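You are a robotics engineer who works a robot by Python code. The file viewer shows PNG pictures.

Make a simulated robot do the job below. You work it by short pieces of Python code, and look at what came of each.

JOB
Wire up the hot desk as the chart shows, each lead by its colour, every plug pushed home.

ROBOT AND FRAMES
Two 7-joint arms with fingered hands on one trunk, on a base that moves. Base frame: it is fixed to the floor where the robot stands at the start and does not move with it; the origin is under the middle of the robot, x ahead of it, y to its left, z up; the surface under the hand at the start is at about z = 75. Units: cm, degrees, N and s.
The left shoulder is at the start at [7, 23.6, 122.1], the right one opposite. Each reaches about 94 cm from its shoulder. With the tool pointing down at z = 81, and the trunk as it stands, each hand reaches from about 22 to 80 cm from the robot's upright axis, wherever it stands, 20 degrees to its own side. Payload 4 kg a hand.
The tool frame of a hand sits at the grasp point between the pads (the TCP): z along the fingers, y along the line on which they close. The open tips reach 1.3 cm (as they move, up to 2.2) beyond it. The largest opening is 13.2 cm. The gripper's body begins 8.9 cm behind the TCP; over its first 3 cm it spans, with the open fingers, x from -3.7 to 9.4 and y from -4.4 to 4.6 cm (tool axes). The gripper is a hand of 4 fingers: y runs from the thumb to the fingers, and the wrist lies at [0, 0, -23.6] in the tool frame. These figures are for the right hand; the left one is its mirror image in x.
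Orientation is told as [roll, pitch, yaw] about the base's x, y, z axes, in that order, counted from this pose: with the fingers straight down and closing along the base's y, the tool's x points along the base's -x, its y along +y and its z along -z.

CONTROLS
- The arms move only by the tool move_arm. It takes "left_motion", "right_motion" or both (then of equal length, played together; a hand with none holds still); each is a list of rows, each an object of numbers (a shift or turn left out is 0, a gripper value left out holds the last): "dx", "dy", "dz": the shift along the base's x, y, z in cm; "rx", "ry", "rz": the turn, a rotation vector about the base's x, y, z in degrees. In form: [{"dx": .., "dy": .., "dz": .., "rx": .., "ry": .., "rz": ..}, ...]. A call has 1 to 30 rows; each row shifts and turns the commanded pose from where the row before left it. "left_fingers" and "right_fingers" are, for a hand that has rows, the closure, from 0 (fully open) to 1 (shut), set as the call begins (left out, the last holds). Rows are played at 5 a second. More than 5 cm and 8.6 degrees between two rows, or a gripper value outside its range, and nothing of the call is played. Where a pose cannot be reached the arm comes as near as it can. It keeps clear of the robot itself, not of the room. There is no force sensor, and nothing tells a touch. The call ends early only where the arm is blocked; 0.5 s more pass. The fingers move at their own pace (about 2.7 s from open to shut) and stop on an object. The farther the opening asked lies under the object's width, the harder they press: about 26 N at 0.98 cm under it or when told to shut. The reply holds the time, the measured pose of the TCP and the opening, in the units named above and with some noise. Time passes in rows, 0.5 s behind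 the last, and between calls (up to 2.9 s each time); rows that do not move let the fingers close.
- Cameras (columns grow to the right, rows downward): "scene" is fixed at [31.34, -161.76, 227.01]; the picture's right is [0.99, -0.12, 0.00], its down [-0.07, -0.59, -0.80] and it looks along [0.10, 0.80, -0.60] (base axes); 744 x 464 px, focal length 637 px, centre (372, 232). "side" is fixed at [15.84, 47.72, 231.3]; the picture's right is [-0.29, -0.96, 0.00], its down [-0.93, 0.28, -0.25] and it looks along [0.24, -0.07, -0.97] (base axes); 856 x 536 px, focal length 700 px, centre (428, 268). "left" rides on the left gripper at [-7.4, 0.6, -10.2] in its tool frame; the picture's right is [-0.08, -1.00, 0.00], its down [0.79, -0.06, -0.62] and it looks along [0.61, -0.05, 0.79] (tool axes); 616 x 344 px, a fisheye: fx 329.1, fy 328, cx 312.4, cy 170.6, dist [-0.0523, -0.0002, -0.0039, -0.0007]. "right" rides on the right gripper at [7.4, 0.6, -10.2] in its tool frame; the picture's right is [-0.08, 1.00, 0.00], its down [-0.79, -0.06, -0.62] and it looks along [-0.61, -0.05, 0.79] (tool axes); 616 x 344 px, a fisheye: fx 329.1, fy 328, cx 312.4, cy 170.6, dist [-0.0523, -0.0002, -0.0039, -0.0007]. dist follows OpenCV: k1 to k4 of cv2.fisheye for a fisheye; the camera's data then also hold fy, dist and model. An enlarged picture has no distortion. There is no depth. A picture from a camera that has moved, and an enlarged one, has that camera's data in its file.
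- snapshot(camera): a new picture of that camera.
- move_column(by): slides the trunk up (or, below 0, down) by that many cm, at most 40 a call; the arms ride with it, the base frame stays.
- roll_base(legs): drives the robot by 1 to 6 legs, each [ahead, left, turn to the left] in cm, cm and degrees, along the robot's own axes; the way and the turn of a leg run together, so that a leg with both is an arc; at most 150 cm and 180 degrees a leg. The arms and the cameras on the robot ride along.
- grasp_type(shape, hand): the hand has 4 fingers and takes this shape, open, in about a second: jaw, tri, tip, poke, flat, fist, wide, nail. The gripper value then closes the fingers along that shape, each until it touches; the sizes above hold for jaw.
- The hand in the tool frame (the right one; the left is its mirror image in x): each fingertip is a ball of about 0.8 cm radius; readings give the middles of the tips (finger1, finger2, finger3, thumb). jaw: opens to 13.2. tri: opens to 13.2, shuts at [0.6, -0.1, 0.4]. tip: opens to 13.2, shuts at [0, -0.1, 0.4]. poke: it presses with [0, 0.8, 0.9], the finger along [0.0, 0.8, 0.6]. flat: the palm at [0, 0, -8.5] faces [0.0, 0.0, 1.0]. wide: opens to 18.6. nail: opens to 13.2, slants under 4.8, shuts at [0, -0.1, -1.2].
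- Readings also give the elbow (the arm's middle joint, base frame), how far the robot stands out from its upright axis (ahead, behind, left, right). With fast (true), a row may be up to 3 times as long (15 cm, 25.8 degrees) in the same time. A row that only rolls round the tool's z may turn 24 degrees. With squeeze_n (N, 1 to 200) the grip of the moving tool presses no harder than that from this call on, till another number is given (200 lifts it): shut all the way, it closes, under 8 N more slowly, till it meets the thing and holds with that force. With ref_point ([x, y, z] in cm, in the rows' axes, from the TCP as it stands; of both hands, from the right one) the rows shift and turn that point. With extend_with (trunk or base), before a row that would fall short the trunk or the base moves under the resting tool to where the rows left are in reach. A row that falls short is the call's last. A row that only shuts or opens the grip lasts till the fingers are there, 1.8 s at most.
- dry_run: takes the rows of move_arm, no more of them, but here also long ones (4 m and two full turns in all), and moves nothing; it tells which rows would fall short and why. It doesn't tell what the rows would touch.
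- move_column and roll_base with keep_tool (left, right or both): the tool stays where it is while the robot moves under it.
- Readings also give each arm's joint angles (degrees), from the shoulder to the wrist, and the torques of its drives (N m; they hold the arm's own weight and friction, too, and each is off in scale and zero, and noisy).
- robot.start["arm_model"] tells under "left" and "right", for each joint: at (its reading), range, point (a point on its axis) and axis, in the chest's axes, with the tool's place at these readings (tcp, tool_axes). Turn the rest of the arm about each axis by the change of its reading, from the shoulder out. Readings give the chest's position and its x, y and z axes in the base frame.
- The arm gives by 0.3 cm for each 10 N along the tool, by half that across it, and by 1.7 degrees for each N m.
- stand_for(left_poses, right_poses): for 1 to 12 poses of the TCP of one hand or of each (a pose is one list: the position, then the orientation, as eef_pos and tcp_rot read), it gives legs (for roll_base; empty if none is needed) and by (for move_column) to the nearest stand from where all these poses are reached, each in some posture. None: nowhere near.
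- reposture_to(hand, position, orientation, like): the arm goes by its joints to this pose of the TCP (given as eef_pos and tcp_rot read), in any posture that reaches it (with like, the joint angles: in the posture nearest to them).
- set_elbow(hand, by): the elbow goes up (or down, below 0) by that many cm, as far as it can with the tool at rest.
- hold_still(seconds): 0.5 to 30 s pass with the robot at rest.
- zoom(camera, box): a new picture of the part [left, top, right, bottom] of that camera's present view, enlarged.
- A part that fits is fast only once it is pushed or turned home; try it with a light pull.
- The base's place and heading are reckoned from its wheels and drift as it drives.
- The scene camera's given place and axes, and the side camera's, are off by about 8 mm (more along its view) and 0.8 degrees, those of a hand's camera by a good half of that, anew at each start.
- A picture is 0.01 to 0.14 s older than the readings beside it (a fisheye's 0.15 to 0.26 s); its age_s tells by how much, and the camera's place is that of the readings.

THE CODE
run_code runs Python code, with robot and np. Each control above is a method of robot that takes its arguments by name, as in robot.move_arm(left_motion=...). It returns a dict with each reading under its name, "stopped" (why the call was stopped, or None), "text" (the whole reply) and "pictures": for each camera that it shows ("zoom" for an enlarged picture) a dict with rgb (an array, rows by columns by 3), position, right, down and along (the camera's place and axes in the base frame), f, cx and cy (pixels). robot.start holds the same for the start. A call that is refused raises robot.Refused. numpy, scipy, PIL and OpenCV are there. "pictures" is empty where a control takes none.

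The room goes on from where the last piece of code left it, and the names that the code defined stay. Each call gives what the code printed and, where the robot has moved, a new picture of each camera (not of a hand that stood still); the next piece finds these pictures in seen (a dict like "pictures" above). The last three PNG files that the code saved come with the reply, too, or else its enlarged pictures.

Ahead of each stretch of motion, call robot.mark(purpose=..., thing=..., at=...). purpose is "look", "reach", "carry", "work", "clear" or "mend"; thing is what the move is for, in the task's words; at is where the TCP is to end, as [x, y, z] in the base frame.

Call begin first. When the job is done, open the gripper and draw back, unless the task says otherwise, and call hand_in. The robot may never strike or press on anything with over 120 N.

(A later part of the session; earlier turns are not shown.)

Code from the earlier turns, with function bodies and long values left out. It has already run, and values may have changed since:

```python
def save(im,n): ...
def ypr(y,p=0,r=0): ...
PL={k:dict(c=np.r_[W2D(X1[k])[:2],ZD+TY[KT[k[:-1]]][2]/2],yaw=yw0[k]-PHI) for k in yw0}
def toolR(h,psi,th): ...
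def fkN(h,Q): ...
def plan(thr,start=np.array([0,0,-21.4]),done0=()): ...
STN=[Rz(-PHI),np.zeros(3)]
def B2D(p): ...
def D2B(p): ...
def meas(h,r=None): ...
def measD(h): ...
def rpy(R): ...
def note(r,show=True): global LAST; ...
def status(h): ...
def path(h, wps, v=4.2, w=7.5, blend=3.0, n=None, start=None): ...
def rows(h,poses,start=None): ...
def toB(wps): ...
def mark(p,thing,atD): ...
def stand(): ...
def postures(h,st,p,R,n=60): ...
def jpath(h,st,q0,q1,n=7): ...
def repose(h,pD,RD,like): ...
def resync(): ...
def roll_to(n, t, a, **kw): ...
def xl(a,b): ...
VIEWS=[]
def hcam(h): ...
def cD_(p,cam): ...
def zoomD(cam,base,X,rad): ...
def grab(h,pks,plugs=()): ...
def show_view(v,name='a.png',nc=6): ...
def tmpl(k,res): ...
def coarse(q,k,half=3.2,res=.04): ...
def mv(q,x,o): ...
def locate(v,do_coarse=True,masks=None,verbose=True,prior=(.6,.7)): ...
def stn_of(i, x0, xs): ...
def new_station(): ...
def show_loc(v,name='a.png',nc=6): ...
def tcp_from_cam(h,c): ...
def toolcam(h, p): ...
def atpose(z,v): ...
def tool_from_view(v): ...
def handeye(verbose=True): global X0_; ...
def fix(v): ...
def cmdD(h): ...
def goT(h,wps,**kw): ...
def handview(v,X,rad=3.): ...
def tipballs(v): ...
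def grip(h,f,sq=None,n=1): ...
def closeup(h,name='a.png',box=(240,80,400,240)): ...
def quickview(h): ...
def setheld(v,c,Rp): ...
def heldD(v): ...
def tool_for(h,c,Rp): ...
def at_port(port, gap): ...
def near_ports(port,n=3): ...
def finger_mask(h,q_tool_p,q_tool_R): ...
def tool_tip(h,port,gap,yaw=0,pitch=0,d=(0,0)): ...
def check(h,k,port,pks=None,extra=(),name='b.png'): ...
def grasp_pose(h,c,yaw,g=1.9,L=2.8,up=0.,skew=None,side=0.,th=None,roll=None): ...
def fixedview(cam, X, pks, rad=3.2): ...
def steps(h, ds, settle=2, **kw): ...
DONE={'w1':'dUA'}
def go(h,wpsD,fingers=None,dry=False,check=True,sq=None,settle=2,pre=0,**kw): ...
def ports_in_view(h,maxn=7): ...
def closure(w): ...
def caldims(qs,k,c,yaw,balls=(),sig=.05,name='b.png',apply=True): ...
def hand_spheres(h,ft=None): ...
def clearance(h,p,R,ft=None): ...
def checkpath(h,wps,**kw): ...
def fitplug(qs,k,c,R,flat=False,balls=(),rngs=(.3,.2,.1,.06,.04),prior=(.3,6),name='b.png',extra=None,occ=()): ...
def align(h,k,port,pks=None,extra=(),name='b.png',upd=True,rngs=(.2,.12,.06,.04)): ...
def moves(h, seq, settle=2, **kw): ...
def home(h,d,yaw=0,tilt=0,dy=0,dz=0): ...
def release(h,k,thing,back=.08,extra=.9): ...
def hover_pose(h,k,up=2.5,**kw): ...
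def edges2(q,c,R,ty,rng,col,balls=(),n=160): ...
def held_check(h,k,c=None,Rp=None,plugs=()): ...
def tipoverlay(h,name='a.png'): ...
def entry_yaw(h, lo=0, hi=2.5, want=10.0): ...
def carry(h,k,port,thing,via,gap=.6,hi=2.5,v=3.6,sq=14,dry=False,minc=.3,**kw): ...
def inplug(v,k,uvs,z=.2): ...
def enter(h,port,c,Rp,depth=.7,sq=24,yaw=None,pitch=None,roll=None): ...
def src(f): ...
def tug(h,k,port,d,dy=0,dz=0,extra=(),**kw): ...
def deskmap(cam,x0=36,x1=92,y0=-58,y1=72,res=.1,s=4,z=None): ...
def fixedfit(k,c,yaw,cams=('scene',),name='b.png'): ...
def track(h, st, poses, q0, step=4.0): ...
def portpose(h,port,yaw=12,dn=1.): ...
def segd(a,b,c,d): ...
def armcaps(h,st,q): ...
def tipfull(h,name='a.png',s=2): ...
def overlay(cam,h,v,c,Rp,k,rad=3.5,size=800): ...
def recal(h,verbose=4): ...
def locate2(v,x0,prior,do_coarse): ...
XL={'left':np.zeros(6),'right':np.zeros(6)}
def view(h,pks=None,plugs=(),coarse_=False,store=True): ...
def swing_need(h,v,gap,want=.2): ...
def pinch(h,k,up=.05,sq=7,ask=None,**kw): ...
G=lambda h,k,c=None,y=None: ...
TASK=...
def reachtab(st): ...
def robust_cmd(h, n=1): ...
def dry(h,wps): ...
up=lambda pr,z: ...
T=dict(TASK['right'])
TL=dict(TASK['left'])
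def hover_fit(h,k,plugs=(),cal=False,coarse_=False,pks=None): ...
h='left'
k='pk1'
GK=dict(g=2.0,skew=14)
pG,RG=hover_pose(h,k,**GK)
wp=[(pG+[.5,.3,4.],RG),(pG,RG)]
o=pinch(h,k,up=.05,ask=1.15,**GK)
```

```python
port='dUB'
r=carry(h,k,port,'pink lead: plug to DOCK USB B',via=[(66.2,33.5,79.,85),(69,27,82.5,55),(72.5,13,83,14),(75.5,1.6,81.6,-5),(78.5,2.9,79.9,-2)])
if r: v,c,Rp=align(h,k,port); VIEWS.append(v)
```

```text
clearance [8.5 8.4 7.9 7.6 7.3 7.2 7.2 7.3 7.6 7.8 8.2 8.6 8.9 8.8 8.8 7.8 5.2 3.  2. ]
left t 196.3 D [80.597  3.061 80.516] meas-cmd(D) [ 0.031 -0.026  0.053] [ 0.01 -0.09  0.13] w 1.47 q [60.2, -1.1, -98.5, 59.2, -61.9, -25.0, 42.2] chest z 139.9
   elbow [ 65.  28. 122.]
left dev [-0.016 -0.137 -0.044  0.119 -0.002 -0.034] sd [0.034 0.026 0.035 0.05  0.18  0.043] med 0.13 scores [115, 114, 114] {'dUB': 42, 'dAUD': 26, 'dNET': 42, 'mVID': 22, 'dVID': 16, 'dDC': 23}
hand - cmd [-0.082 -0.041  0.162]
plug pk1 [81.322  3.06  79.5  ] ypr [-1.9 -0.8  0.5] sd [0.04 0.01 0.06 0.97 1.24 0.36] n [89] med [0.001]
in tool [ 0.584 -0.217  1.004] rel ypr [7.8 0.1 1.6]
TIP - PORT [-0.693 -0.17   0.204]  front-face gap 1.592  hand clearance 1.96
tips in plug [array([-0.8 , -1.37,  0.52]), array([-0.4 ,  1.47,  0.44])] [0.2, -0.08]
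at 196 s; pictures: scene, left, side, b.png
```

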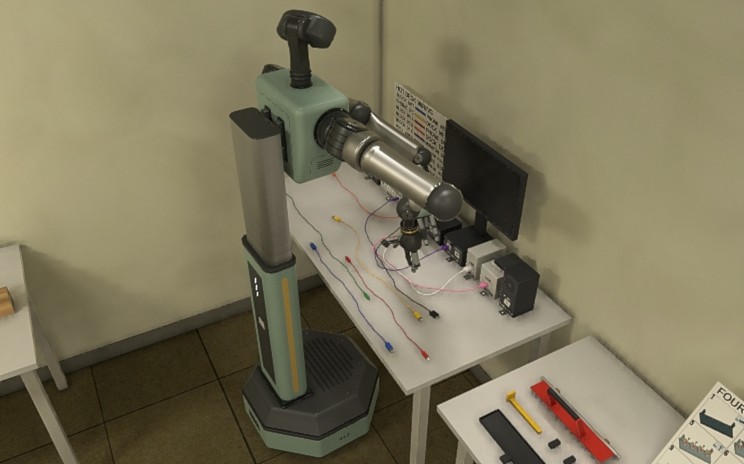

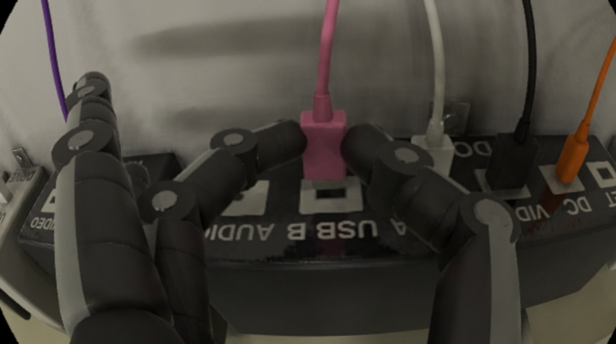

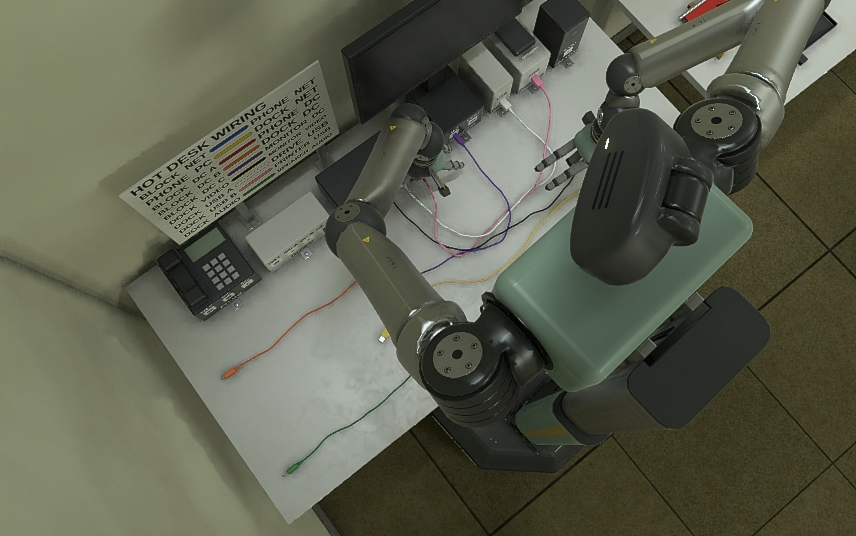

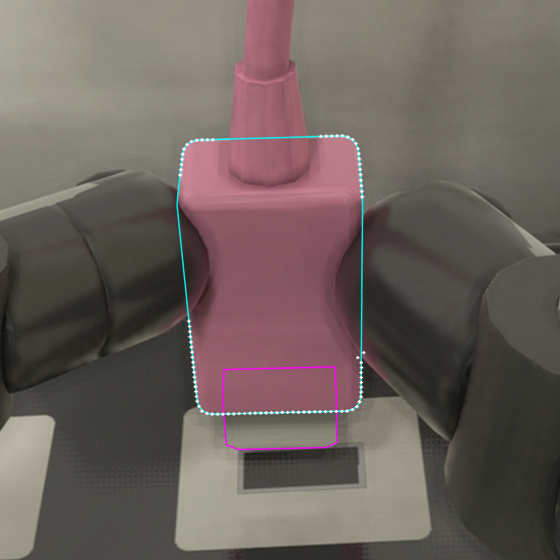

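```python
mark('work','pink lead: push the plug into DOCK USB B',cmdD(h)[0]+[1.6,.1,-.2])
enter(h,port,c,Rp,yaw=-1,pitch=0,roll=0)
v,c,Rp=align(h,k,port,upd=False)
```

```text
left t 198.1 D [81.812  3.243 80.306] meas-cmd(D) [-0.161  0.025  0.004] [-0.01  0.28 -0.23] w 1.52 q [60.4, -2.4, -98.0, 54.4, -61.6, -21.9, 39.3] chest z 139.82
left dev [-0.035 -0.028  0.044  0.119 -0.027 -0.084] sd [0.04  0.031 0.038 0.067 0.21  0.056] med 0.13 scores [95, 95, 95] {'dUB': 29, 'dAUD': 17, 'mVID': 40, 'dUA': 11, 'dVID': 20, 'dDC': 24}
hand - cmd [-0.358  0.092  0.001]
plug pk1 [82.295  3.227 79.349] ypr [-2.8  1.1  2. ] sd [0.04 0.01 0.06 0.98 1.18 0.33] n [91] med [0.002]
in tool [ 0.538 -0.157  0.979] rel ypr [6.6 0.8 3.7]
TIP - PORT [ 0.278 -0.038 -0.023]  front-face gap 0.62  hand clearance 0.81
tips in plug [array([-0.75, -1.43,  0.63]), array([-0.46,  1.48,  0.42])] [2.31, -0.89]
at 198 s; pictures: scene, left, side, b.png
```

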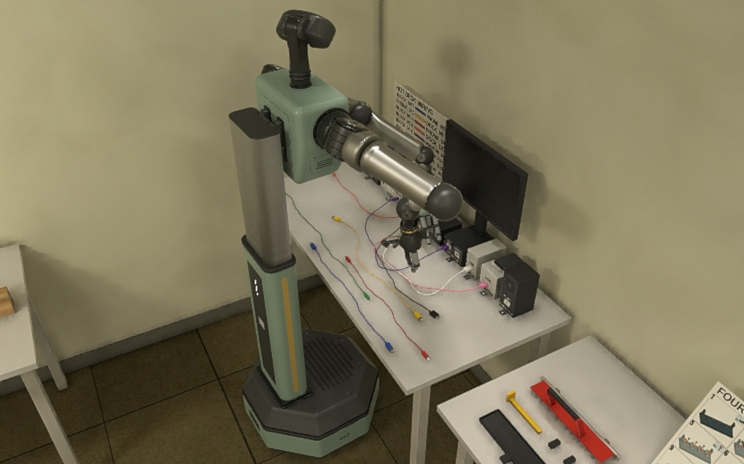

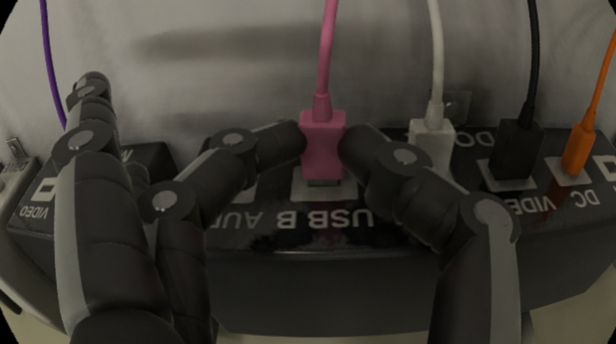

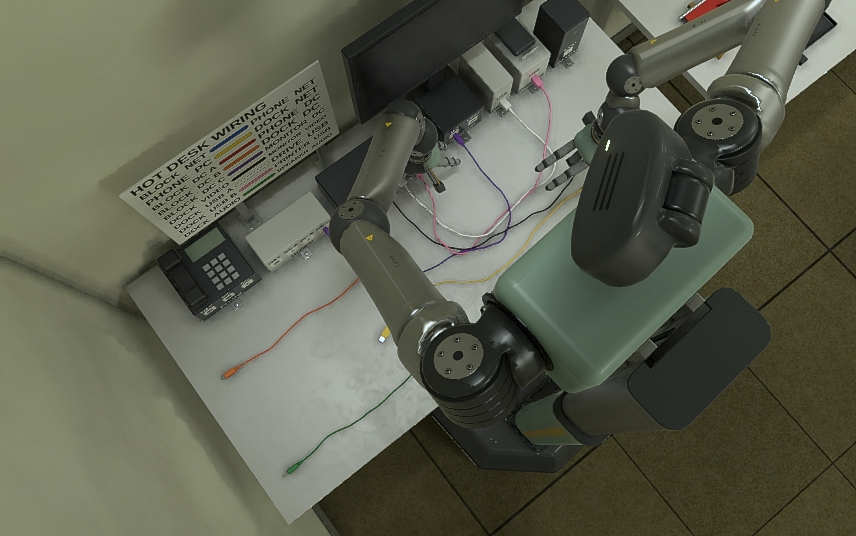

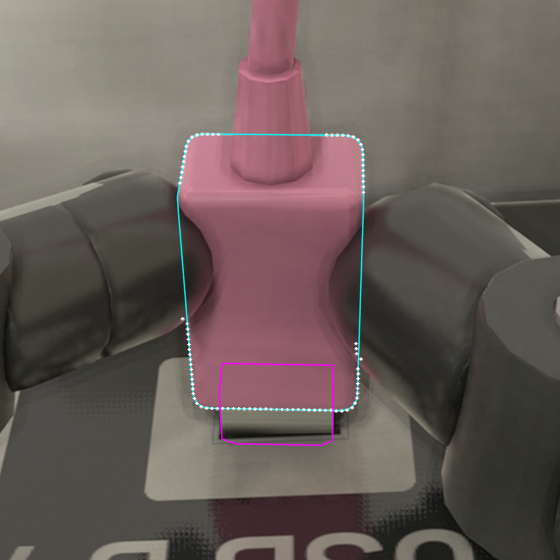

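```python
yw=swing_need(h,v,.62,.15)
home(h,1.36,yaw=yw,dy=-.22)
v,c,Rp=align(h,k,port,upd=False)
```

```text
swing 0.5 clearance 0.19 best 0.38
left t 199.5 D [82.54   3.124 80.297] meas-cmd(D) [-0.792  0.125 -0.006] [0.06 0.67 0.17] w 1.55 q [60.6, -4.4, -98.0, 49.8, -61.5, -20.0, 37.2] chest z 139.94
[[-2.33, 8.86, -0.09], [0.02, 1.39, 0.38], [2.27, 8.2, 0.2], [-0.03, -1.55, 0.23]] [41.73, -2.14, 11.58, -1.38, 6.72, -2.15, -0.12]
left dev [ 0.075  0.084 -0.041  0.069 -0.032  0.025] sd [0.04  0.029 0.037 0.066 0.22  0.051] med 0.08 scores [94, 94, 89] {'dUB': 17, 'mVID': 45, 'dUA': 8, 'dVID': 19, 'dDC': 24}
hand - cmd [-0.999  0.214 -0.074]
plug pk1 [82.927  3.154 79.319] ypr [-0.4  0.5  1.7] sd [0.04 0.01 0.06 0.95 1.26 0.33] n [90] med [0.001]
in tool [ 0.462 -0.166  0.923] rel ypr [ 9.  -0.3  3.3]
TIP - PORT [ 0.913 -0.015 -0.029]  front-face gap -0.013  hand clearance 0.19
tips in plug [array([-0.72, -1.43,  0.59]), array([-0.31,  1.48,  0.38])] [6.72, -2.15]
at 200 s; pictures: scene, left, side, b.png
```

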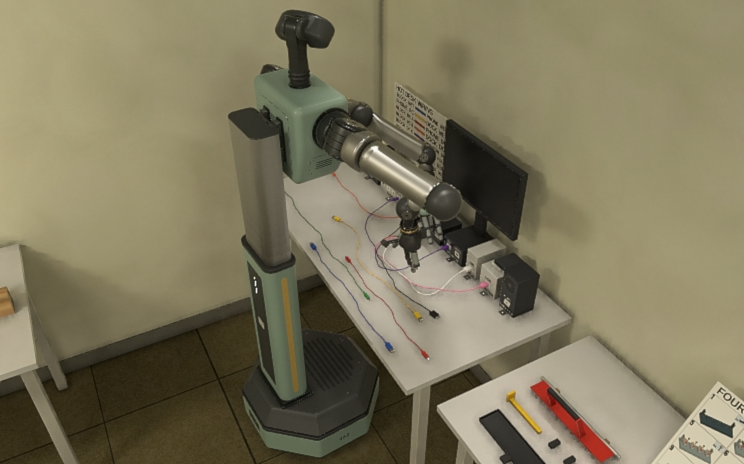

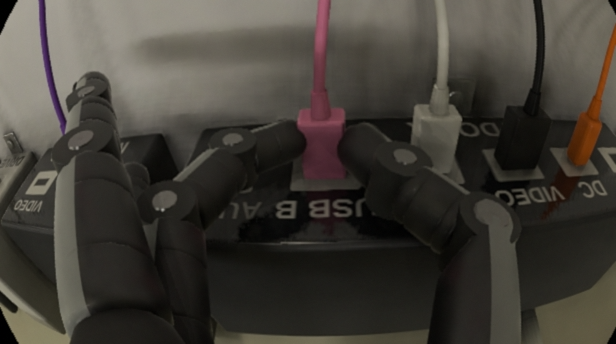

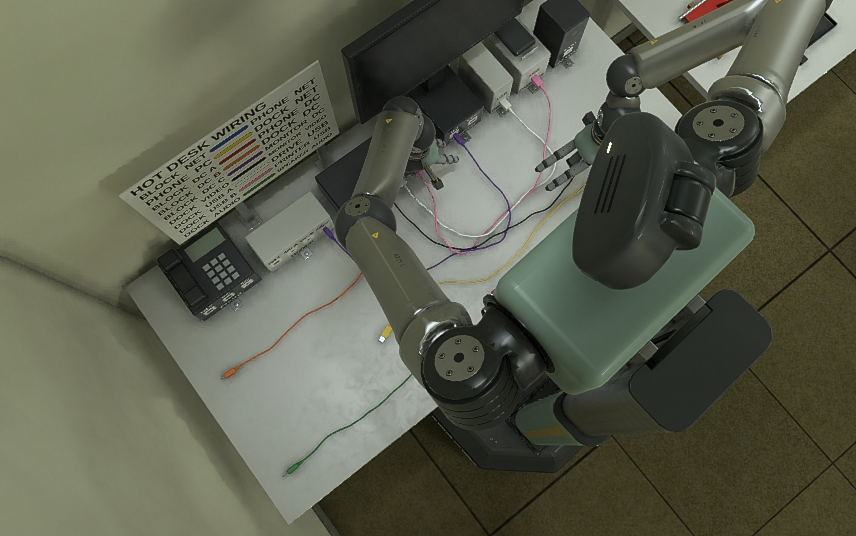

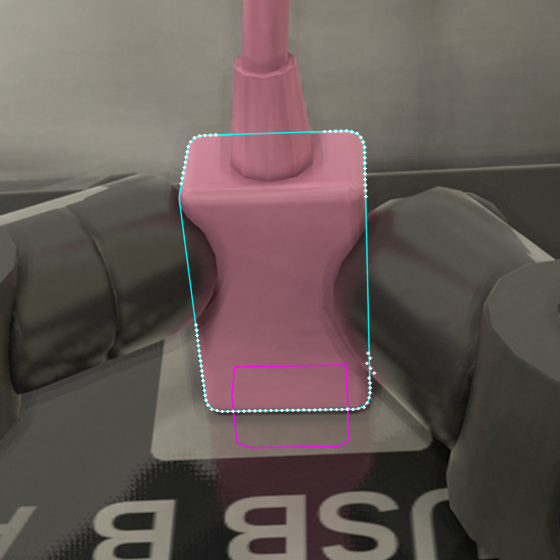

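```python
gap,pull=tug(h,k,port,1.28,dy=.12); print(gap,pull)
if gap<.07 and pull>.08:
    DONE[k]=port; release(h,k,'pink lead',extra=.6); recal(h,verbose=False)
    k='o1'; GK=dict(g=2.05,skew=13); p,R=cmdD(h); pG,RG=hover_pose(h,k,**GK); mark('reach','orange lead: free plug',pG-[0,0,2.6])
    wp=[(p+[-.8,0,2.8],R),(np.array([77.,12,87.5]),toolR(h,0,5)),(np.array([71.5,48,87.]),toolR(h,55,5)),(pG+[0,-.5,3.5],RG),(pG,RG)]
    if checkpath(h,wp,blend=1.8)>.1:
        r=goT(h,wp,blend=1.8,fingers=closure(1.2+1.1))
        if r: v=hover_fit(h,k,plugs=[])
```

```text
left t 200.6 D [82.425  3.374 80.257] meas-cmd(D) [ 0.373  0.256 -0.046] [-0.04  0.08  0.17] w 1.52 q [60.4, -3.0, -97.8, 53.1, -61.5, -21.9, 38.7] chest z 139.84
[[-2.33, 8.86, -0.09], [0.04, 1.31, 0.45], [2.27, 8.2, 0.2], [-0.03, -1.55, 0.23]] [26.35, -3.72, 7.7, 2.42, -0.25, 0.49, -0.13]
left dev [-0.02   0.035 -0.011  0.025 -0.011  0.011] sd [0.035 0.027 0.033 0.06  0.186 0.049] med 0.07 scores [94, 94, 94] {'dUB': 18, 'mVID': 45, 'dUA': 9, 'dVID': 18, 'dDC': 23}
hand - cmd [ 0.136  0.106 -0.07 ]
plug pk1 [82.929  3.161 79.302] ypr [-0.5 -0.2  2.2] sd [0.05 0.01 0.07 1.26 1.42 0.49] n [85] med [0.002]
in tool [ 0.595 -0.182  0.961] rel ypr [ 8.8 -0.4  3.8]
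TIP - PORT [ 0.915 -0.012 -0.018]  front-face gap -0.015  hand clearance 0.32
tips in plug [array([-0.82, -1.35,  0.56]), array([-0.45,  1.48,  0.4 ])] [-0.25, 0.49]
-0.014781626743854304 0.13609195000090324
opened to 2.38
clearance [0.9 2.1 4.  5.8 6.4 6.2 5.9 5.7 4.7 4.  4.  4.  4.1 3.6 3.  2.7 2.7 2.8 2.8]
left t 207.2 D [71.36  63.402 78.997] meas-cmd(D) [0.219 0.127 0.007] [-0.09  0.13  0.19] w 2.35 q [50.2, 62.1, -87.9, 67.0, -50.0, -8.3, 73.5] chest z 139.72
   elbow [ 48.  59. 128.]
left dev [ 0.474  0.161 -0.4   -0.001 -0.001  0.007] sd [0.195 0.066 0.116 0.198 0.2   0.202] med 0.08 scores [15, 15, 15] {'pNET': 19}
hand - cmd [ 0.675  0.115 -0.323]
plug o1 [71.654 63.811 75.748] ypr [87.1  0.  -0. ] sd [0.01 0.01 0.   0.05 0.05 0.35] n [132] med [0.009]
moved by [ 0.515 -0.125 -0.001] -0.8
at 207 s; pictures: scene, left, side, c.png, b.png
```

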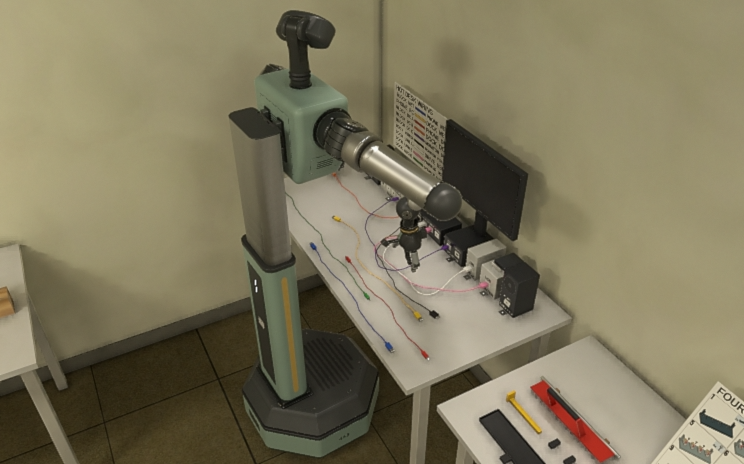

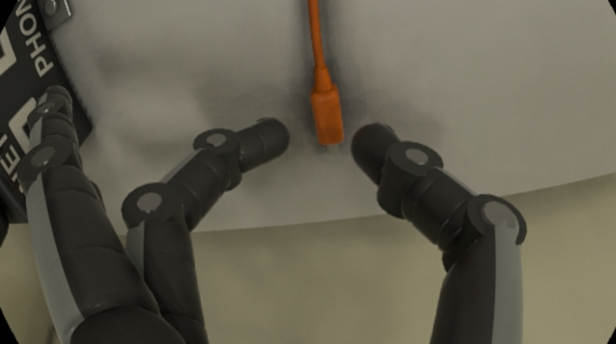

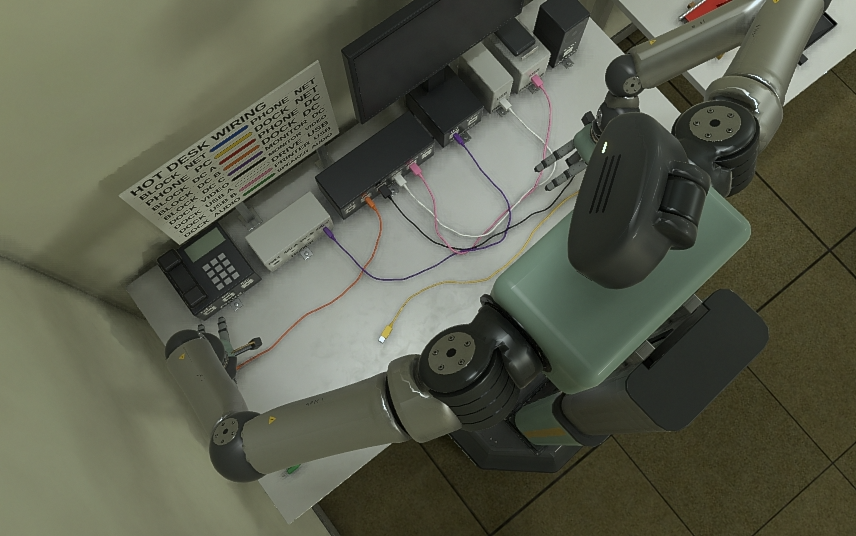

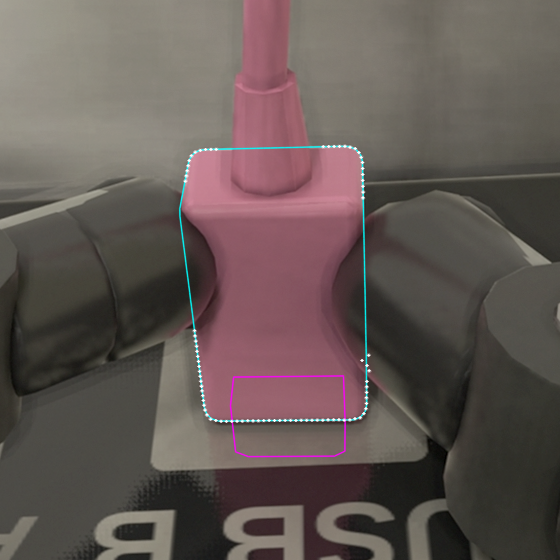

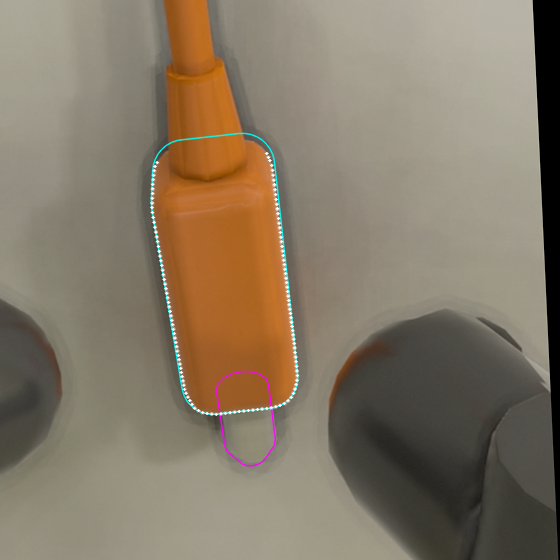

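```python
PL['o1']=dict(c=np.array([71.139,63.937,75.749]),yaw=87.5); XL['left']=np.zeros(6)
if VIEWS[-1]['t']>207 and VIEWS[-1]['h']=='left': VIEWS.pop()
dry('right',[T['y2'],(np.array([66.,-5,84]),toolR('right',-40,5)),(np.array([76.,19,81]),T['dNET'][1]),T['dNET']])
h='right'; k='bk2'; GK=dict(g=2.0,skew=13); p,R=cmdD(h); pG,RG=hover_pose(h,k,**GK); mark('reach','black lead: free plug',pG-[0,0,2.6])
wp=[(pG+[-.3,.8,4.],RG),(pG,RG)]
if checkpath(h,wp,blend=1.8)>.1:
    r=goT(h,wp,blend=1.8,fingers=closure(2.06+1.1))
    if r: v=hover_fit(h,k,plugs=['y2','r2'])
```

```text
right right hand would fall short: row 4 (row 4: the arm would meet the robot's body; short by 0.8 cm and 0.0 degrees; another posture of the arm reaches the last pose; with extend_with the robot looks for a place from which the rows are in reach)
right fingertips at the last pose, as now bent (base frame): [[62.3, 56.7, 80.9], [69.0, 51.1, 79.4], [66.0, 59.3, 81.3], [71.0, 48.0, 79.5]]
clearance [22.2 20.8 18.8 17.1 15.6 14.4 13.4 12.5 11.8 11.6 11.5]
right t 210.1 D [ 61.978 -34.031  78.957] meas-cmd(D) [ 0.164 -0.009 -0.015] [ 0.01 -0.03  0.3 ] w 3.07 q [54.0, 73.7, -112.7, 109.1, -34.8, -30.4, 92.8] chest z 139.72
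   elbow [ 51. -49. 131.]
right dev [-0.108  0.057  0.003 -0.02  -0.051 -0.046] sd [0.038 0.033 0.064 0.179 0.104 0.048] med 0.05 scores [215, 215, 216] {'prn': 21, 'y2': 107, 'r2': 99}
hand - cmd [-0.023 -0.08  -0.136]
plug bk2 [ 61.848 -34.689  75.711] ypr [-77.2  -0.    0. ] sd [0.01 0.01 0.   0.05 0.05 0.29] n [135] med [0.005]
moved by [-0.027 -0.006 -0.002] 0.6
at 210 s; pictures: scene, right, side, b.png
```

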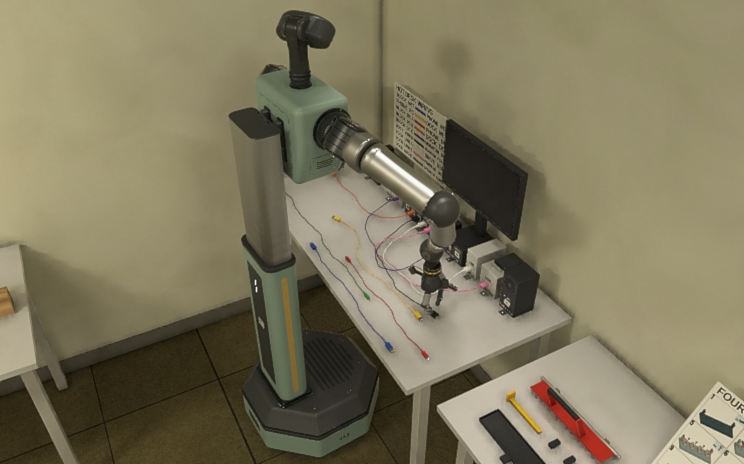

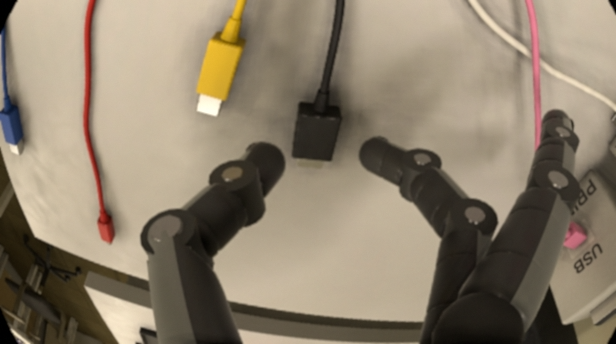

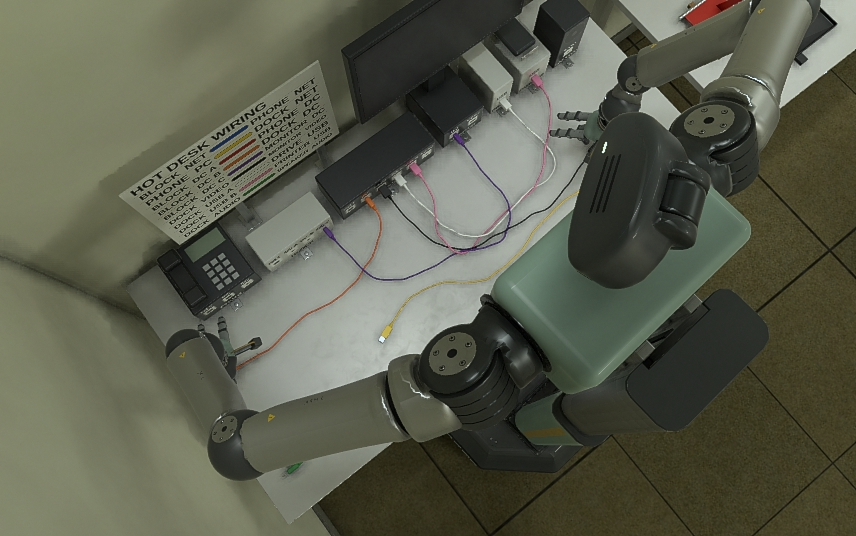

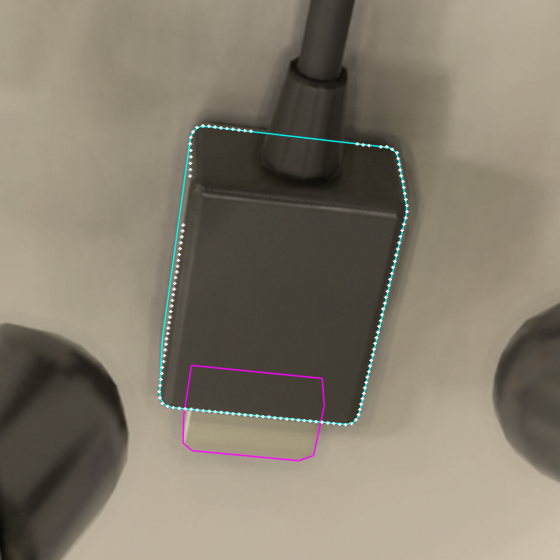

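```python
o=pinch(h,k,up=0.,ask=1.45,**GK)
if o: v,c,Rp=o
```

```text
right t 211.0 D [ 61.966 -33.929  76.787] meas-cmd(D) [0.163 0.02  0.18 ] [-0.2   0.14 -0.06] w 3.09 q [51.6, 70.7, -112.9, 105.2, -32.0, -29.9, 92.1] chest z 139.73
   elbow [ 52. -49. 130.]
right t 212.3 D [ 61.784 -34.006  76.787] meas-cmd(D) [-0.019 -0.058  0.18 ] [-0.06  0.32  0.24] w 1.88 q [51.6, 70.6, -112.9, 105.2, -32.2, -29.8, 92.2] chest z 139.72
[[2.33, 9.65, -0.61], [0.05, 1.49, 0.56], [-2.25, 9.53, -0.58], [0.01, -2.06, 0.32]] [7.45, 7.93, 3.83, 1.52, 0.6, -0.08, -0.17]
[[2.24, 8.72, -0.13], [0.05, 1.49, 0.56], [-2.29, 8.42, 0.08], [0.01, -2.06, 0.32]] 1.89
right dev [ 0.024  0.092 -0.076  0.016  0.008  0.009] sd [0.224 0.113 0.111 0.206 0.199 0.2  ] med 0.06 scores [18, 18, 18] {'prn': 22}
hand - cmd [0.031 0.091 0.185] tips over desk [1.54, 0.97, 1.73, 1.17]
plug bk2 [ 61.961 -34.777  75.678] ypr [-74.6  -1.4  -0.1] sd [0.02 0.05 0.07 1.42 0.89 0.55] n [103] med [0.003]
in tool [-0.732 -0.239  1.044] rel ypr [-10.2  -1.4  -0.7]
tips in plug [array([-1.1 ,  1.55,  0.46]), array([-0.44, -1.94,  0.46])]
at 213 s; pictures: scene, right, side, b.png
```

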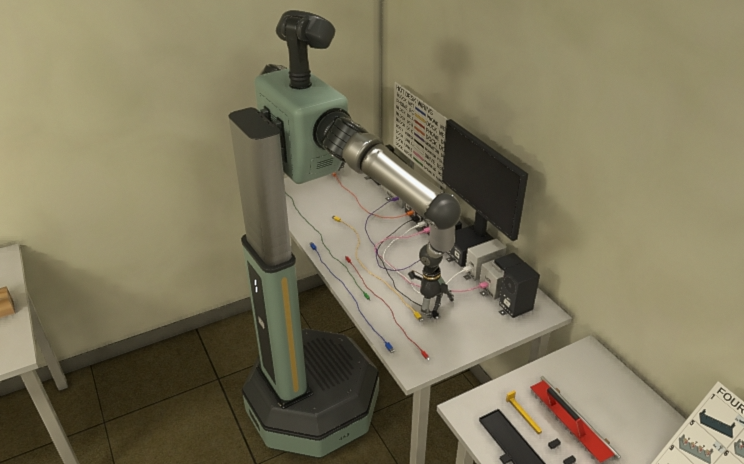

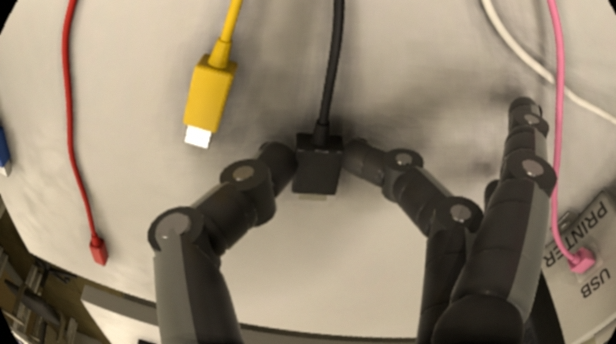

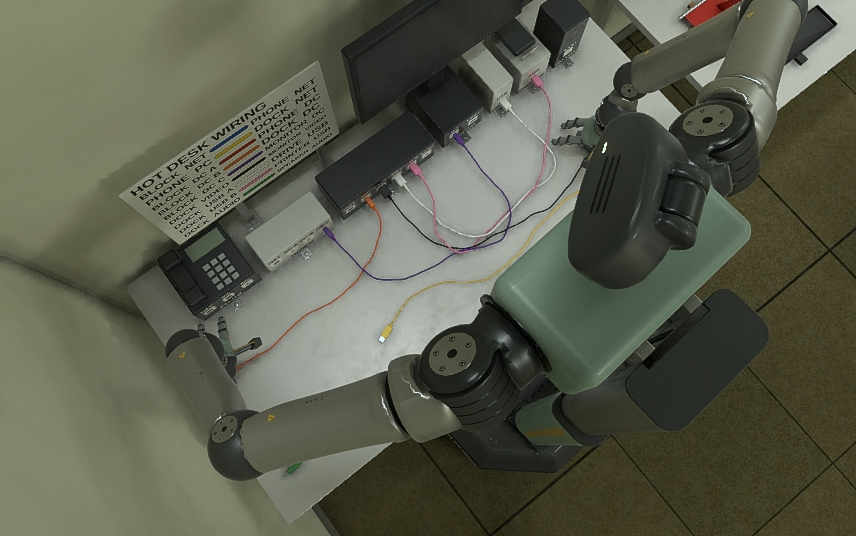

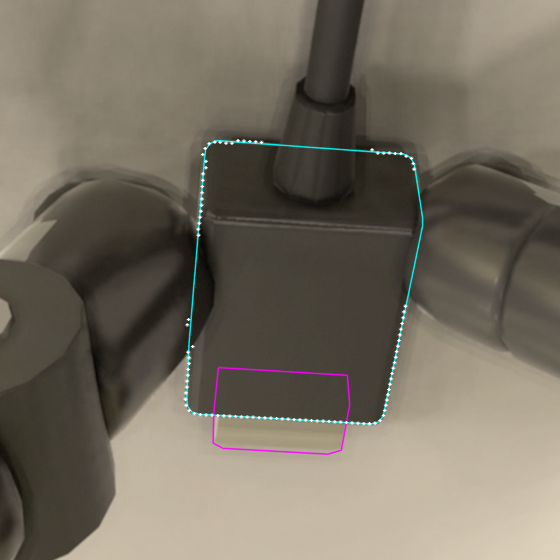

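```python
port='mVID'
r=carry(h,k,port,'black lead: plug to MONITOR VIDEO',via=[(62,-34.6,79.8,-74),(67,-28,82.6,-50),(74,-16.5,82.2,-8),(78.3,-15.0,80.1,1)])
if r: v,c,Rp=align(h,k,port,extra=['scene'],rngs=(.12,.08,.06,.04)); VIEWS.append(v)
```

```text
clearance [13.2 13.1 12.3 11.3 10.4  9.7  9.3  9.   8.7  8.6  8.4  7.7  5.2  2.9  1.9]
right t 217.0 D [ 80.659 -14.973  80.51 ] meas-cmd(D) [ 0.031 -0.095  0.047] [ 0.1   0.1  -0.13] w 1.87 q [68.1, 40.2, -110.5, 87.6, -50.4, -16.7, 39.2] chest z 139.69
   elbow [ 66. -36. 128.]
right dev [-0.038  0.093 -0.039 -0.019 -0.006  0.001] sd [0.039 0.023 0.041 0.045 0.188 0.041] med 0.11 scores [95, 95, 95] {'mVID': 35, 'mDC': 16, 'drv': 21, 'prn': 22, 'dUB': 15, 'dUA': 20}
hand - cmd [-0.009 -0.02   0.18 ]
plug bk2 [ 81.479 -14.985  79.478] ypr [ 1.5 -1.3 -1.8] sd [0.03 0.01 0.03 1.01 0.81 0.59] n [101, 51] med [0.005, 0.02]
in tool [-0.801 -0.178  1.08 ] rel ypr [-8.3 -2.7 -2.8]
TIP - PORT [-0.536  0.112  0.201]  front-face gap 1.436  hand clearance 1.72
tips in plug [array([-1.1 ,  1.5 ,  0.57]), array([-0.52, -1.94,  0.45])] [0.2, 0.01]
at 217 s; pictures: scene, right, side, b.png
```

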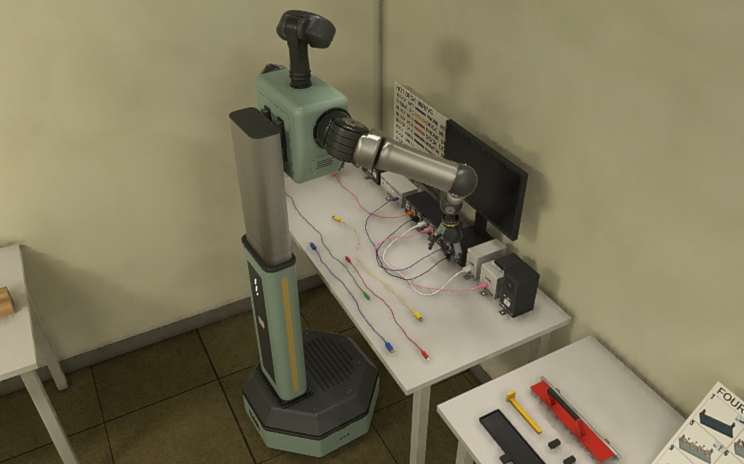

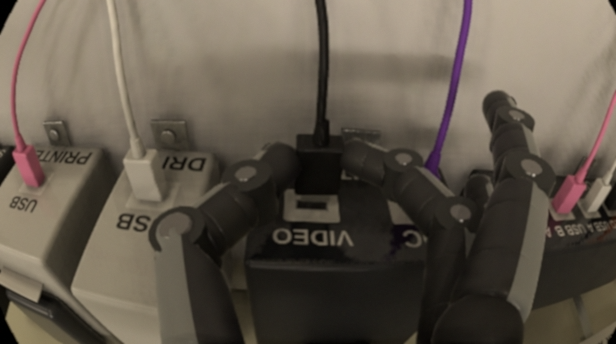

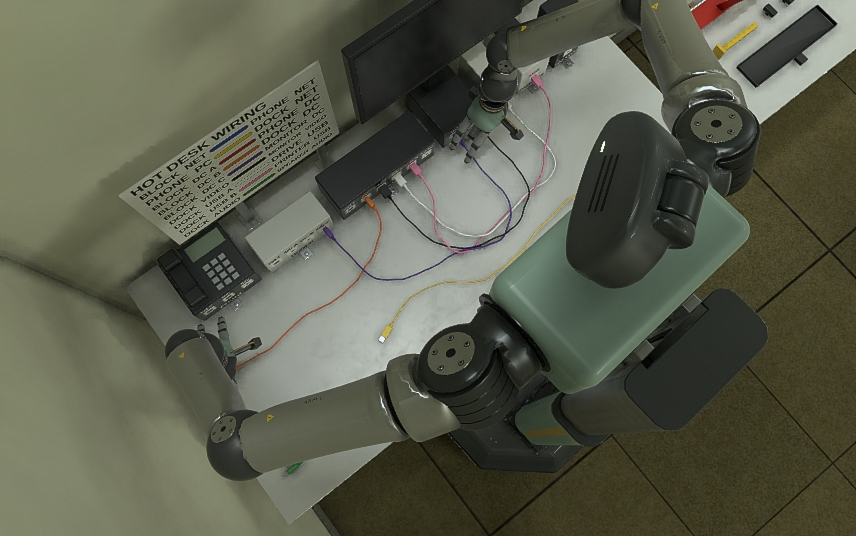

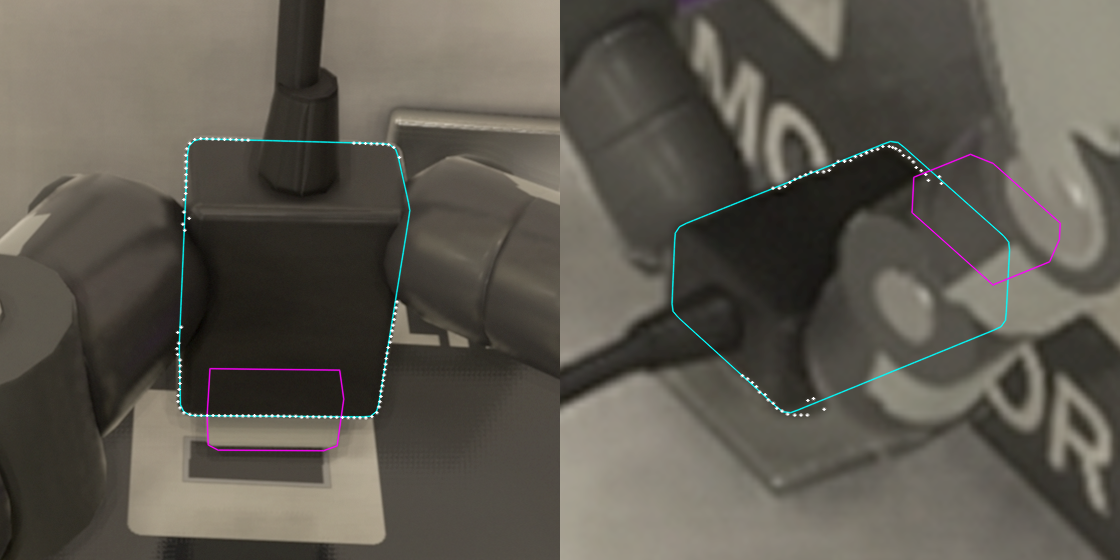

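```python
mark('work','black lead: push the plug into MONITOR VIDEO',cmdD(h)[0]+[1.45,-.1,-.2])
enter(h,port,c,Rp,yaw=.8,pitch=0,roll=0)
v,c,Rp=align(h,k,port,upd=False,extra=['scene'],rngs=(.12,.08,.06,.04))
```

```text
right t 218.7 D [ 81.585 -15.054  80.43 ] meas-cmd(D) [-0.301 -0.071  0.097] [0.15 0.29 0.18] w 1.87 q [67.9, 39.6, -109.7, 83.8, -50.4, -12.3, 37.2] chest z 139.69
right dev [-0.12  -0.068  0.043  0.026  0.001 -0.018] sd [0.038 0.023 0.037 0.047 0.185 0.039] med 0.1 scores [92, 92, 92] {'mVID': 27, 'drv': 22, 'mDC': 11, 'prn': 22, 'dUB': 19, 'dUA': 20}
hand - cmd [-0.325 -0.078 -0.095]
plug bk2 [ 82.2   -15.143  79.477] ypr [ 2.   3.1 -0.2] sd [0.02 0.01 0.03 0.85 0.62 0.43] n [92, 51] med [0.003, 0.011]
in tool [-0.628 -0.135  0.829] rel ypr [-7.4  0.3 -3. ]
TIP - PORT [ 0.182 -0.026  0.025]  front-face gap 0.717  hand clearance 0.68
tips in plug [array([-0.86,  1.34,  0.44]), array([-0.41, -1.79,  0.32])] [1.06, -0.88]
at 219 s; pictures: scene, right, side, b.png
```

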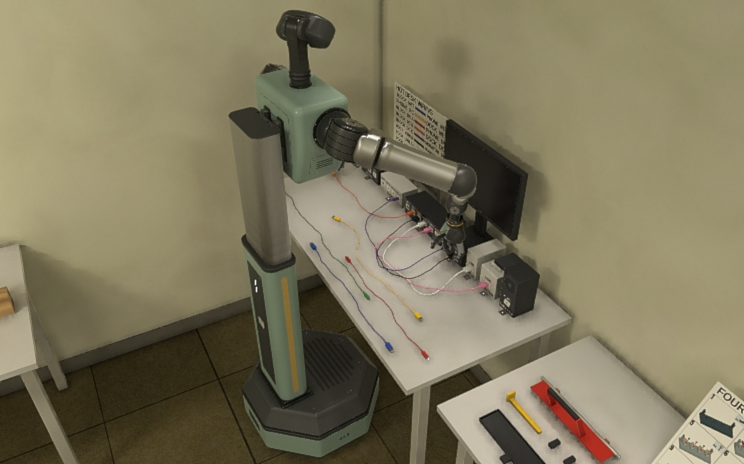

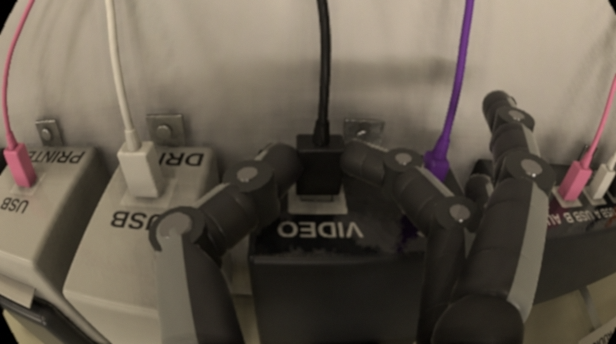

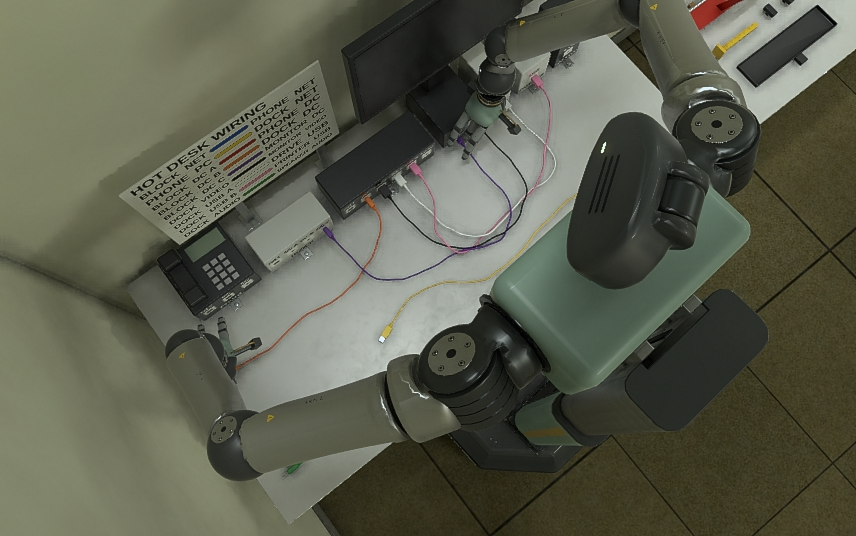

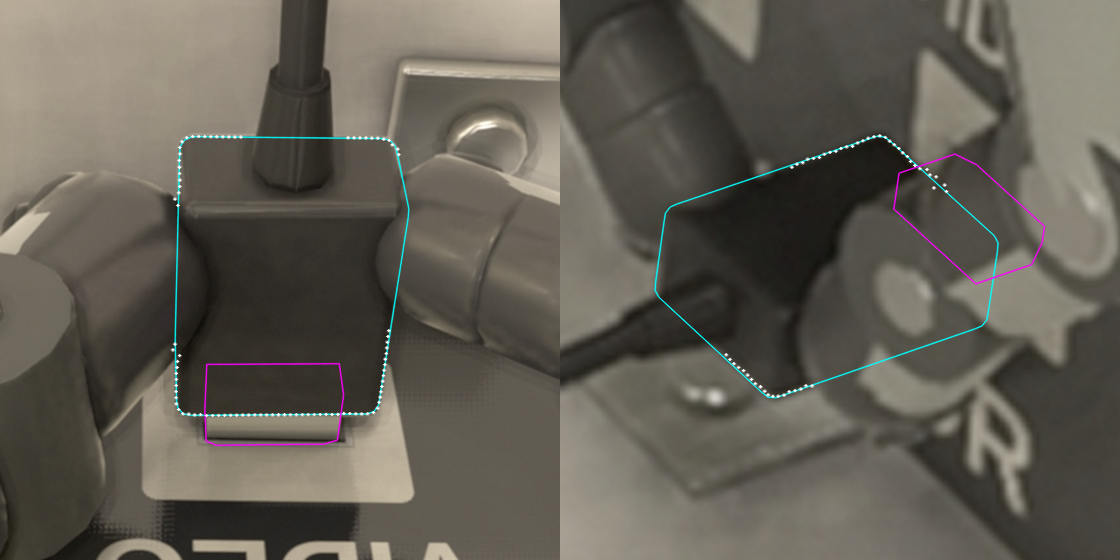

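```python
yw=swing_need(h,v,.7,.15)
home(h,1.4,yaw=yw,dy=.15,dz=-.08)
v,c,Rp=align(h,k,port,upd=False,extra=['scene'],rngs=(.12,.08,.06,.04))
```

```text
swing 2.0 clearance 0.11 best 0.11
right t 220.2 D [ 82.276 -15.051  80.051] meas-cmd(D) [-1.004 -0.216 -0.203] [ 0.03  0.89 -0.22] w 1.91 q [68.1, 38.1, -109.8, 80.8, -50.8, -10.3, 34.8] chest z 139.66
[[2.24, 7.86, 0.39], [0.05, 1.58, 0.41], [-2.29, 7.77, 0.24], [-0.03, -1.84, 0.18]] [27.93, 1.78, 10.72, -5.11, 4.04, -2.66, -0.26]
right dev [-0.143  0.06   0.116  0.031 -0.055  0.091] sd [0.064 0.026 0.056 0.051 0.321 0.041] med 0.12 scores [73, 73, 83] {'mVID': 18, 'drv': 23, 'prn': 21, 'dUB': 21, 'dUA': 21}
hand - cmd [-1.005 -0.208 -0.167]
plug bk2 [ 82.888 -15.106  79.351] ypr [ 2.4 -3.3  0.2] sd [0.02 0.01 0.03 1.06 1.   0.6 ] n [100, 58] med [0.004, 0.035]
in tool [-0.613 -0.13   0.795] rel ypr [-8.4 -6.8 -2.5]
TIP - PORT [0.868 0.026 0.157]  front-face gap 0.029  hand clearance 0.15
tips in plug [array([-0.89,  1.57,  0.5 ]), array([-0.31, -1.8 ,  0.34])] [4.04, -2.66]
at 220 s; pictures: scene, right, side, b.png
```

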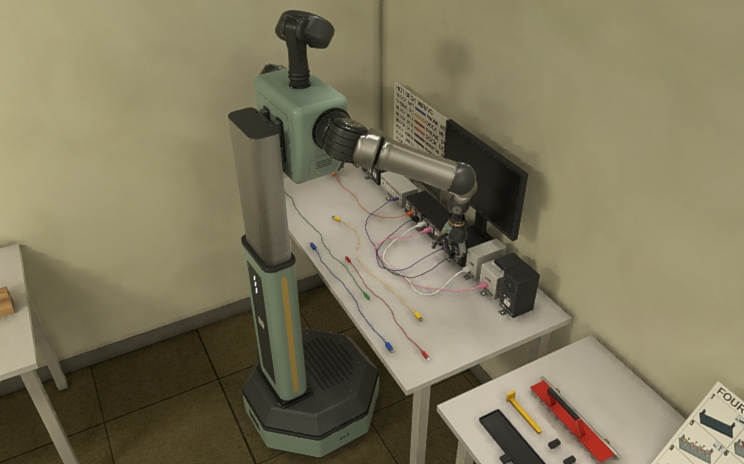

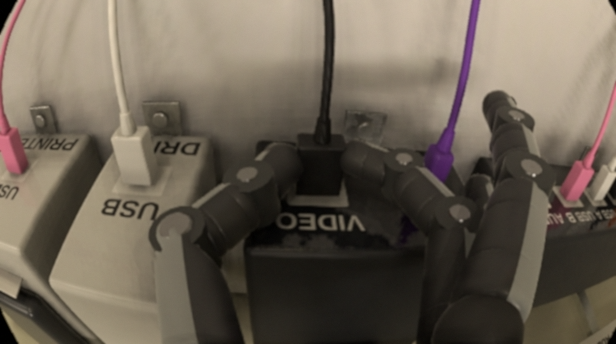

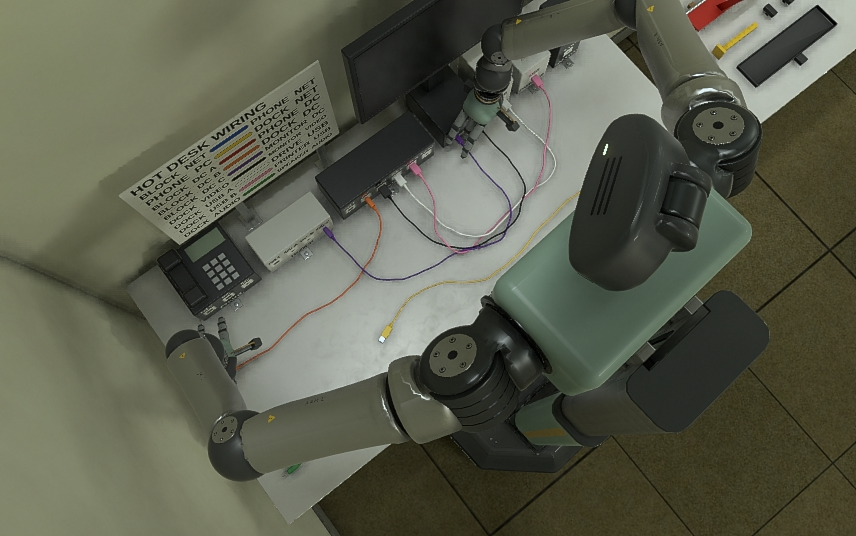

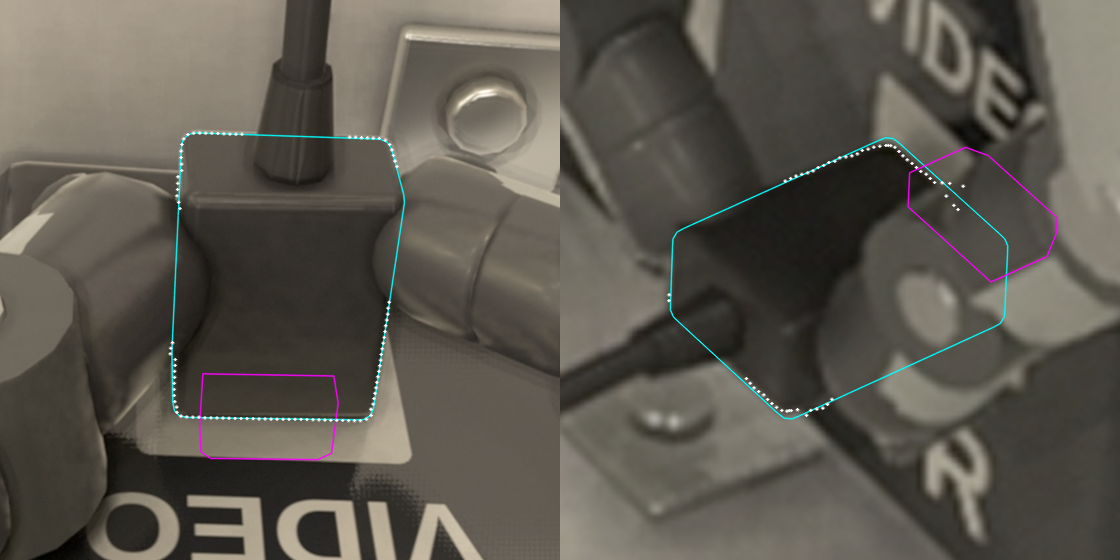

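```python
gap,pull=tug(h,k,port,1.27,dy=-.1,dz=.08,extra=['scene'],rngs=(.12,.08,.06,.04)); print(gap,pull)
a,Pside=deskmap('side'); b,Pscene=deskmap('scene'); save(np.vstack([a,b]),'a.png')
```

```text
right t 221.5 D [ 82.206 -15.012  80.221] meas-cmd(D) [ 0.195 -0.077 -0.113] [ 0.06  0.18 -0.12] w 1.9 q [67.9, 39.2, -109.6, 82.8, -50.2, -11.9, 35.1] chest z 139.68
[[2.24, 7.86, 0.39], [-0.03, 1.6, 0.5], [-2.29, 7.77, 0.24], [-0.03, -1.84, 0.18]] [18.68, 1.98, 6.28, 1.09, -0.05, 0.32, -0.24]
right dev [-0.063  0.018 -0.028  0.066 -0.039 -0.332] sd [0.05  0.025 0.045 0.049 0.248 0.039] med 0.08 scores [83, 83, 64] {'mVID': 18, 'drv': 22, 'prn': 21, 'dUB': 19, 'dUA': 20}
hand - cmd [ 0.148 -0.09  -0.187]
plug bk2 [ 82.888 -15.096  79.369] ypr [ 2.  -2.7 -0.1] sd [0.03 0.01 0.03 0.99 0.96 0.54] n [98, 55] med [0.005, 0.036]
in tool [-0.714 -0.159  0.85 ] rel ypr [-8.6 -5.4 -2.9]
TIP - PORT [0.871 0.02  0.146]  front-face gap 0.028  hand clearance 0.26
tips in plug [array([-0.94,  1.61,  0.46]), array([-0.42, -1.79,  0.38])] [-0.05, 0.32]
0.027817895812134452 0.14804073433981557
at 221 s; pictures: scene, side, c.png, a.png
```

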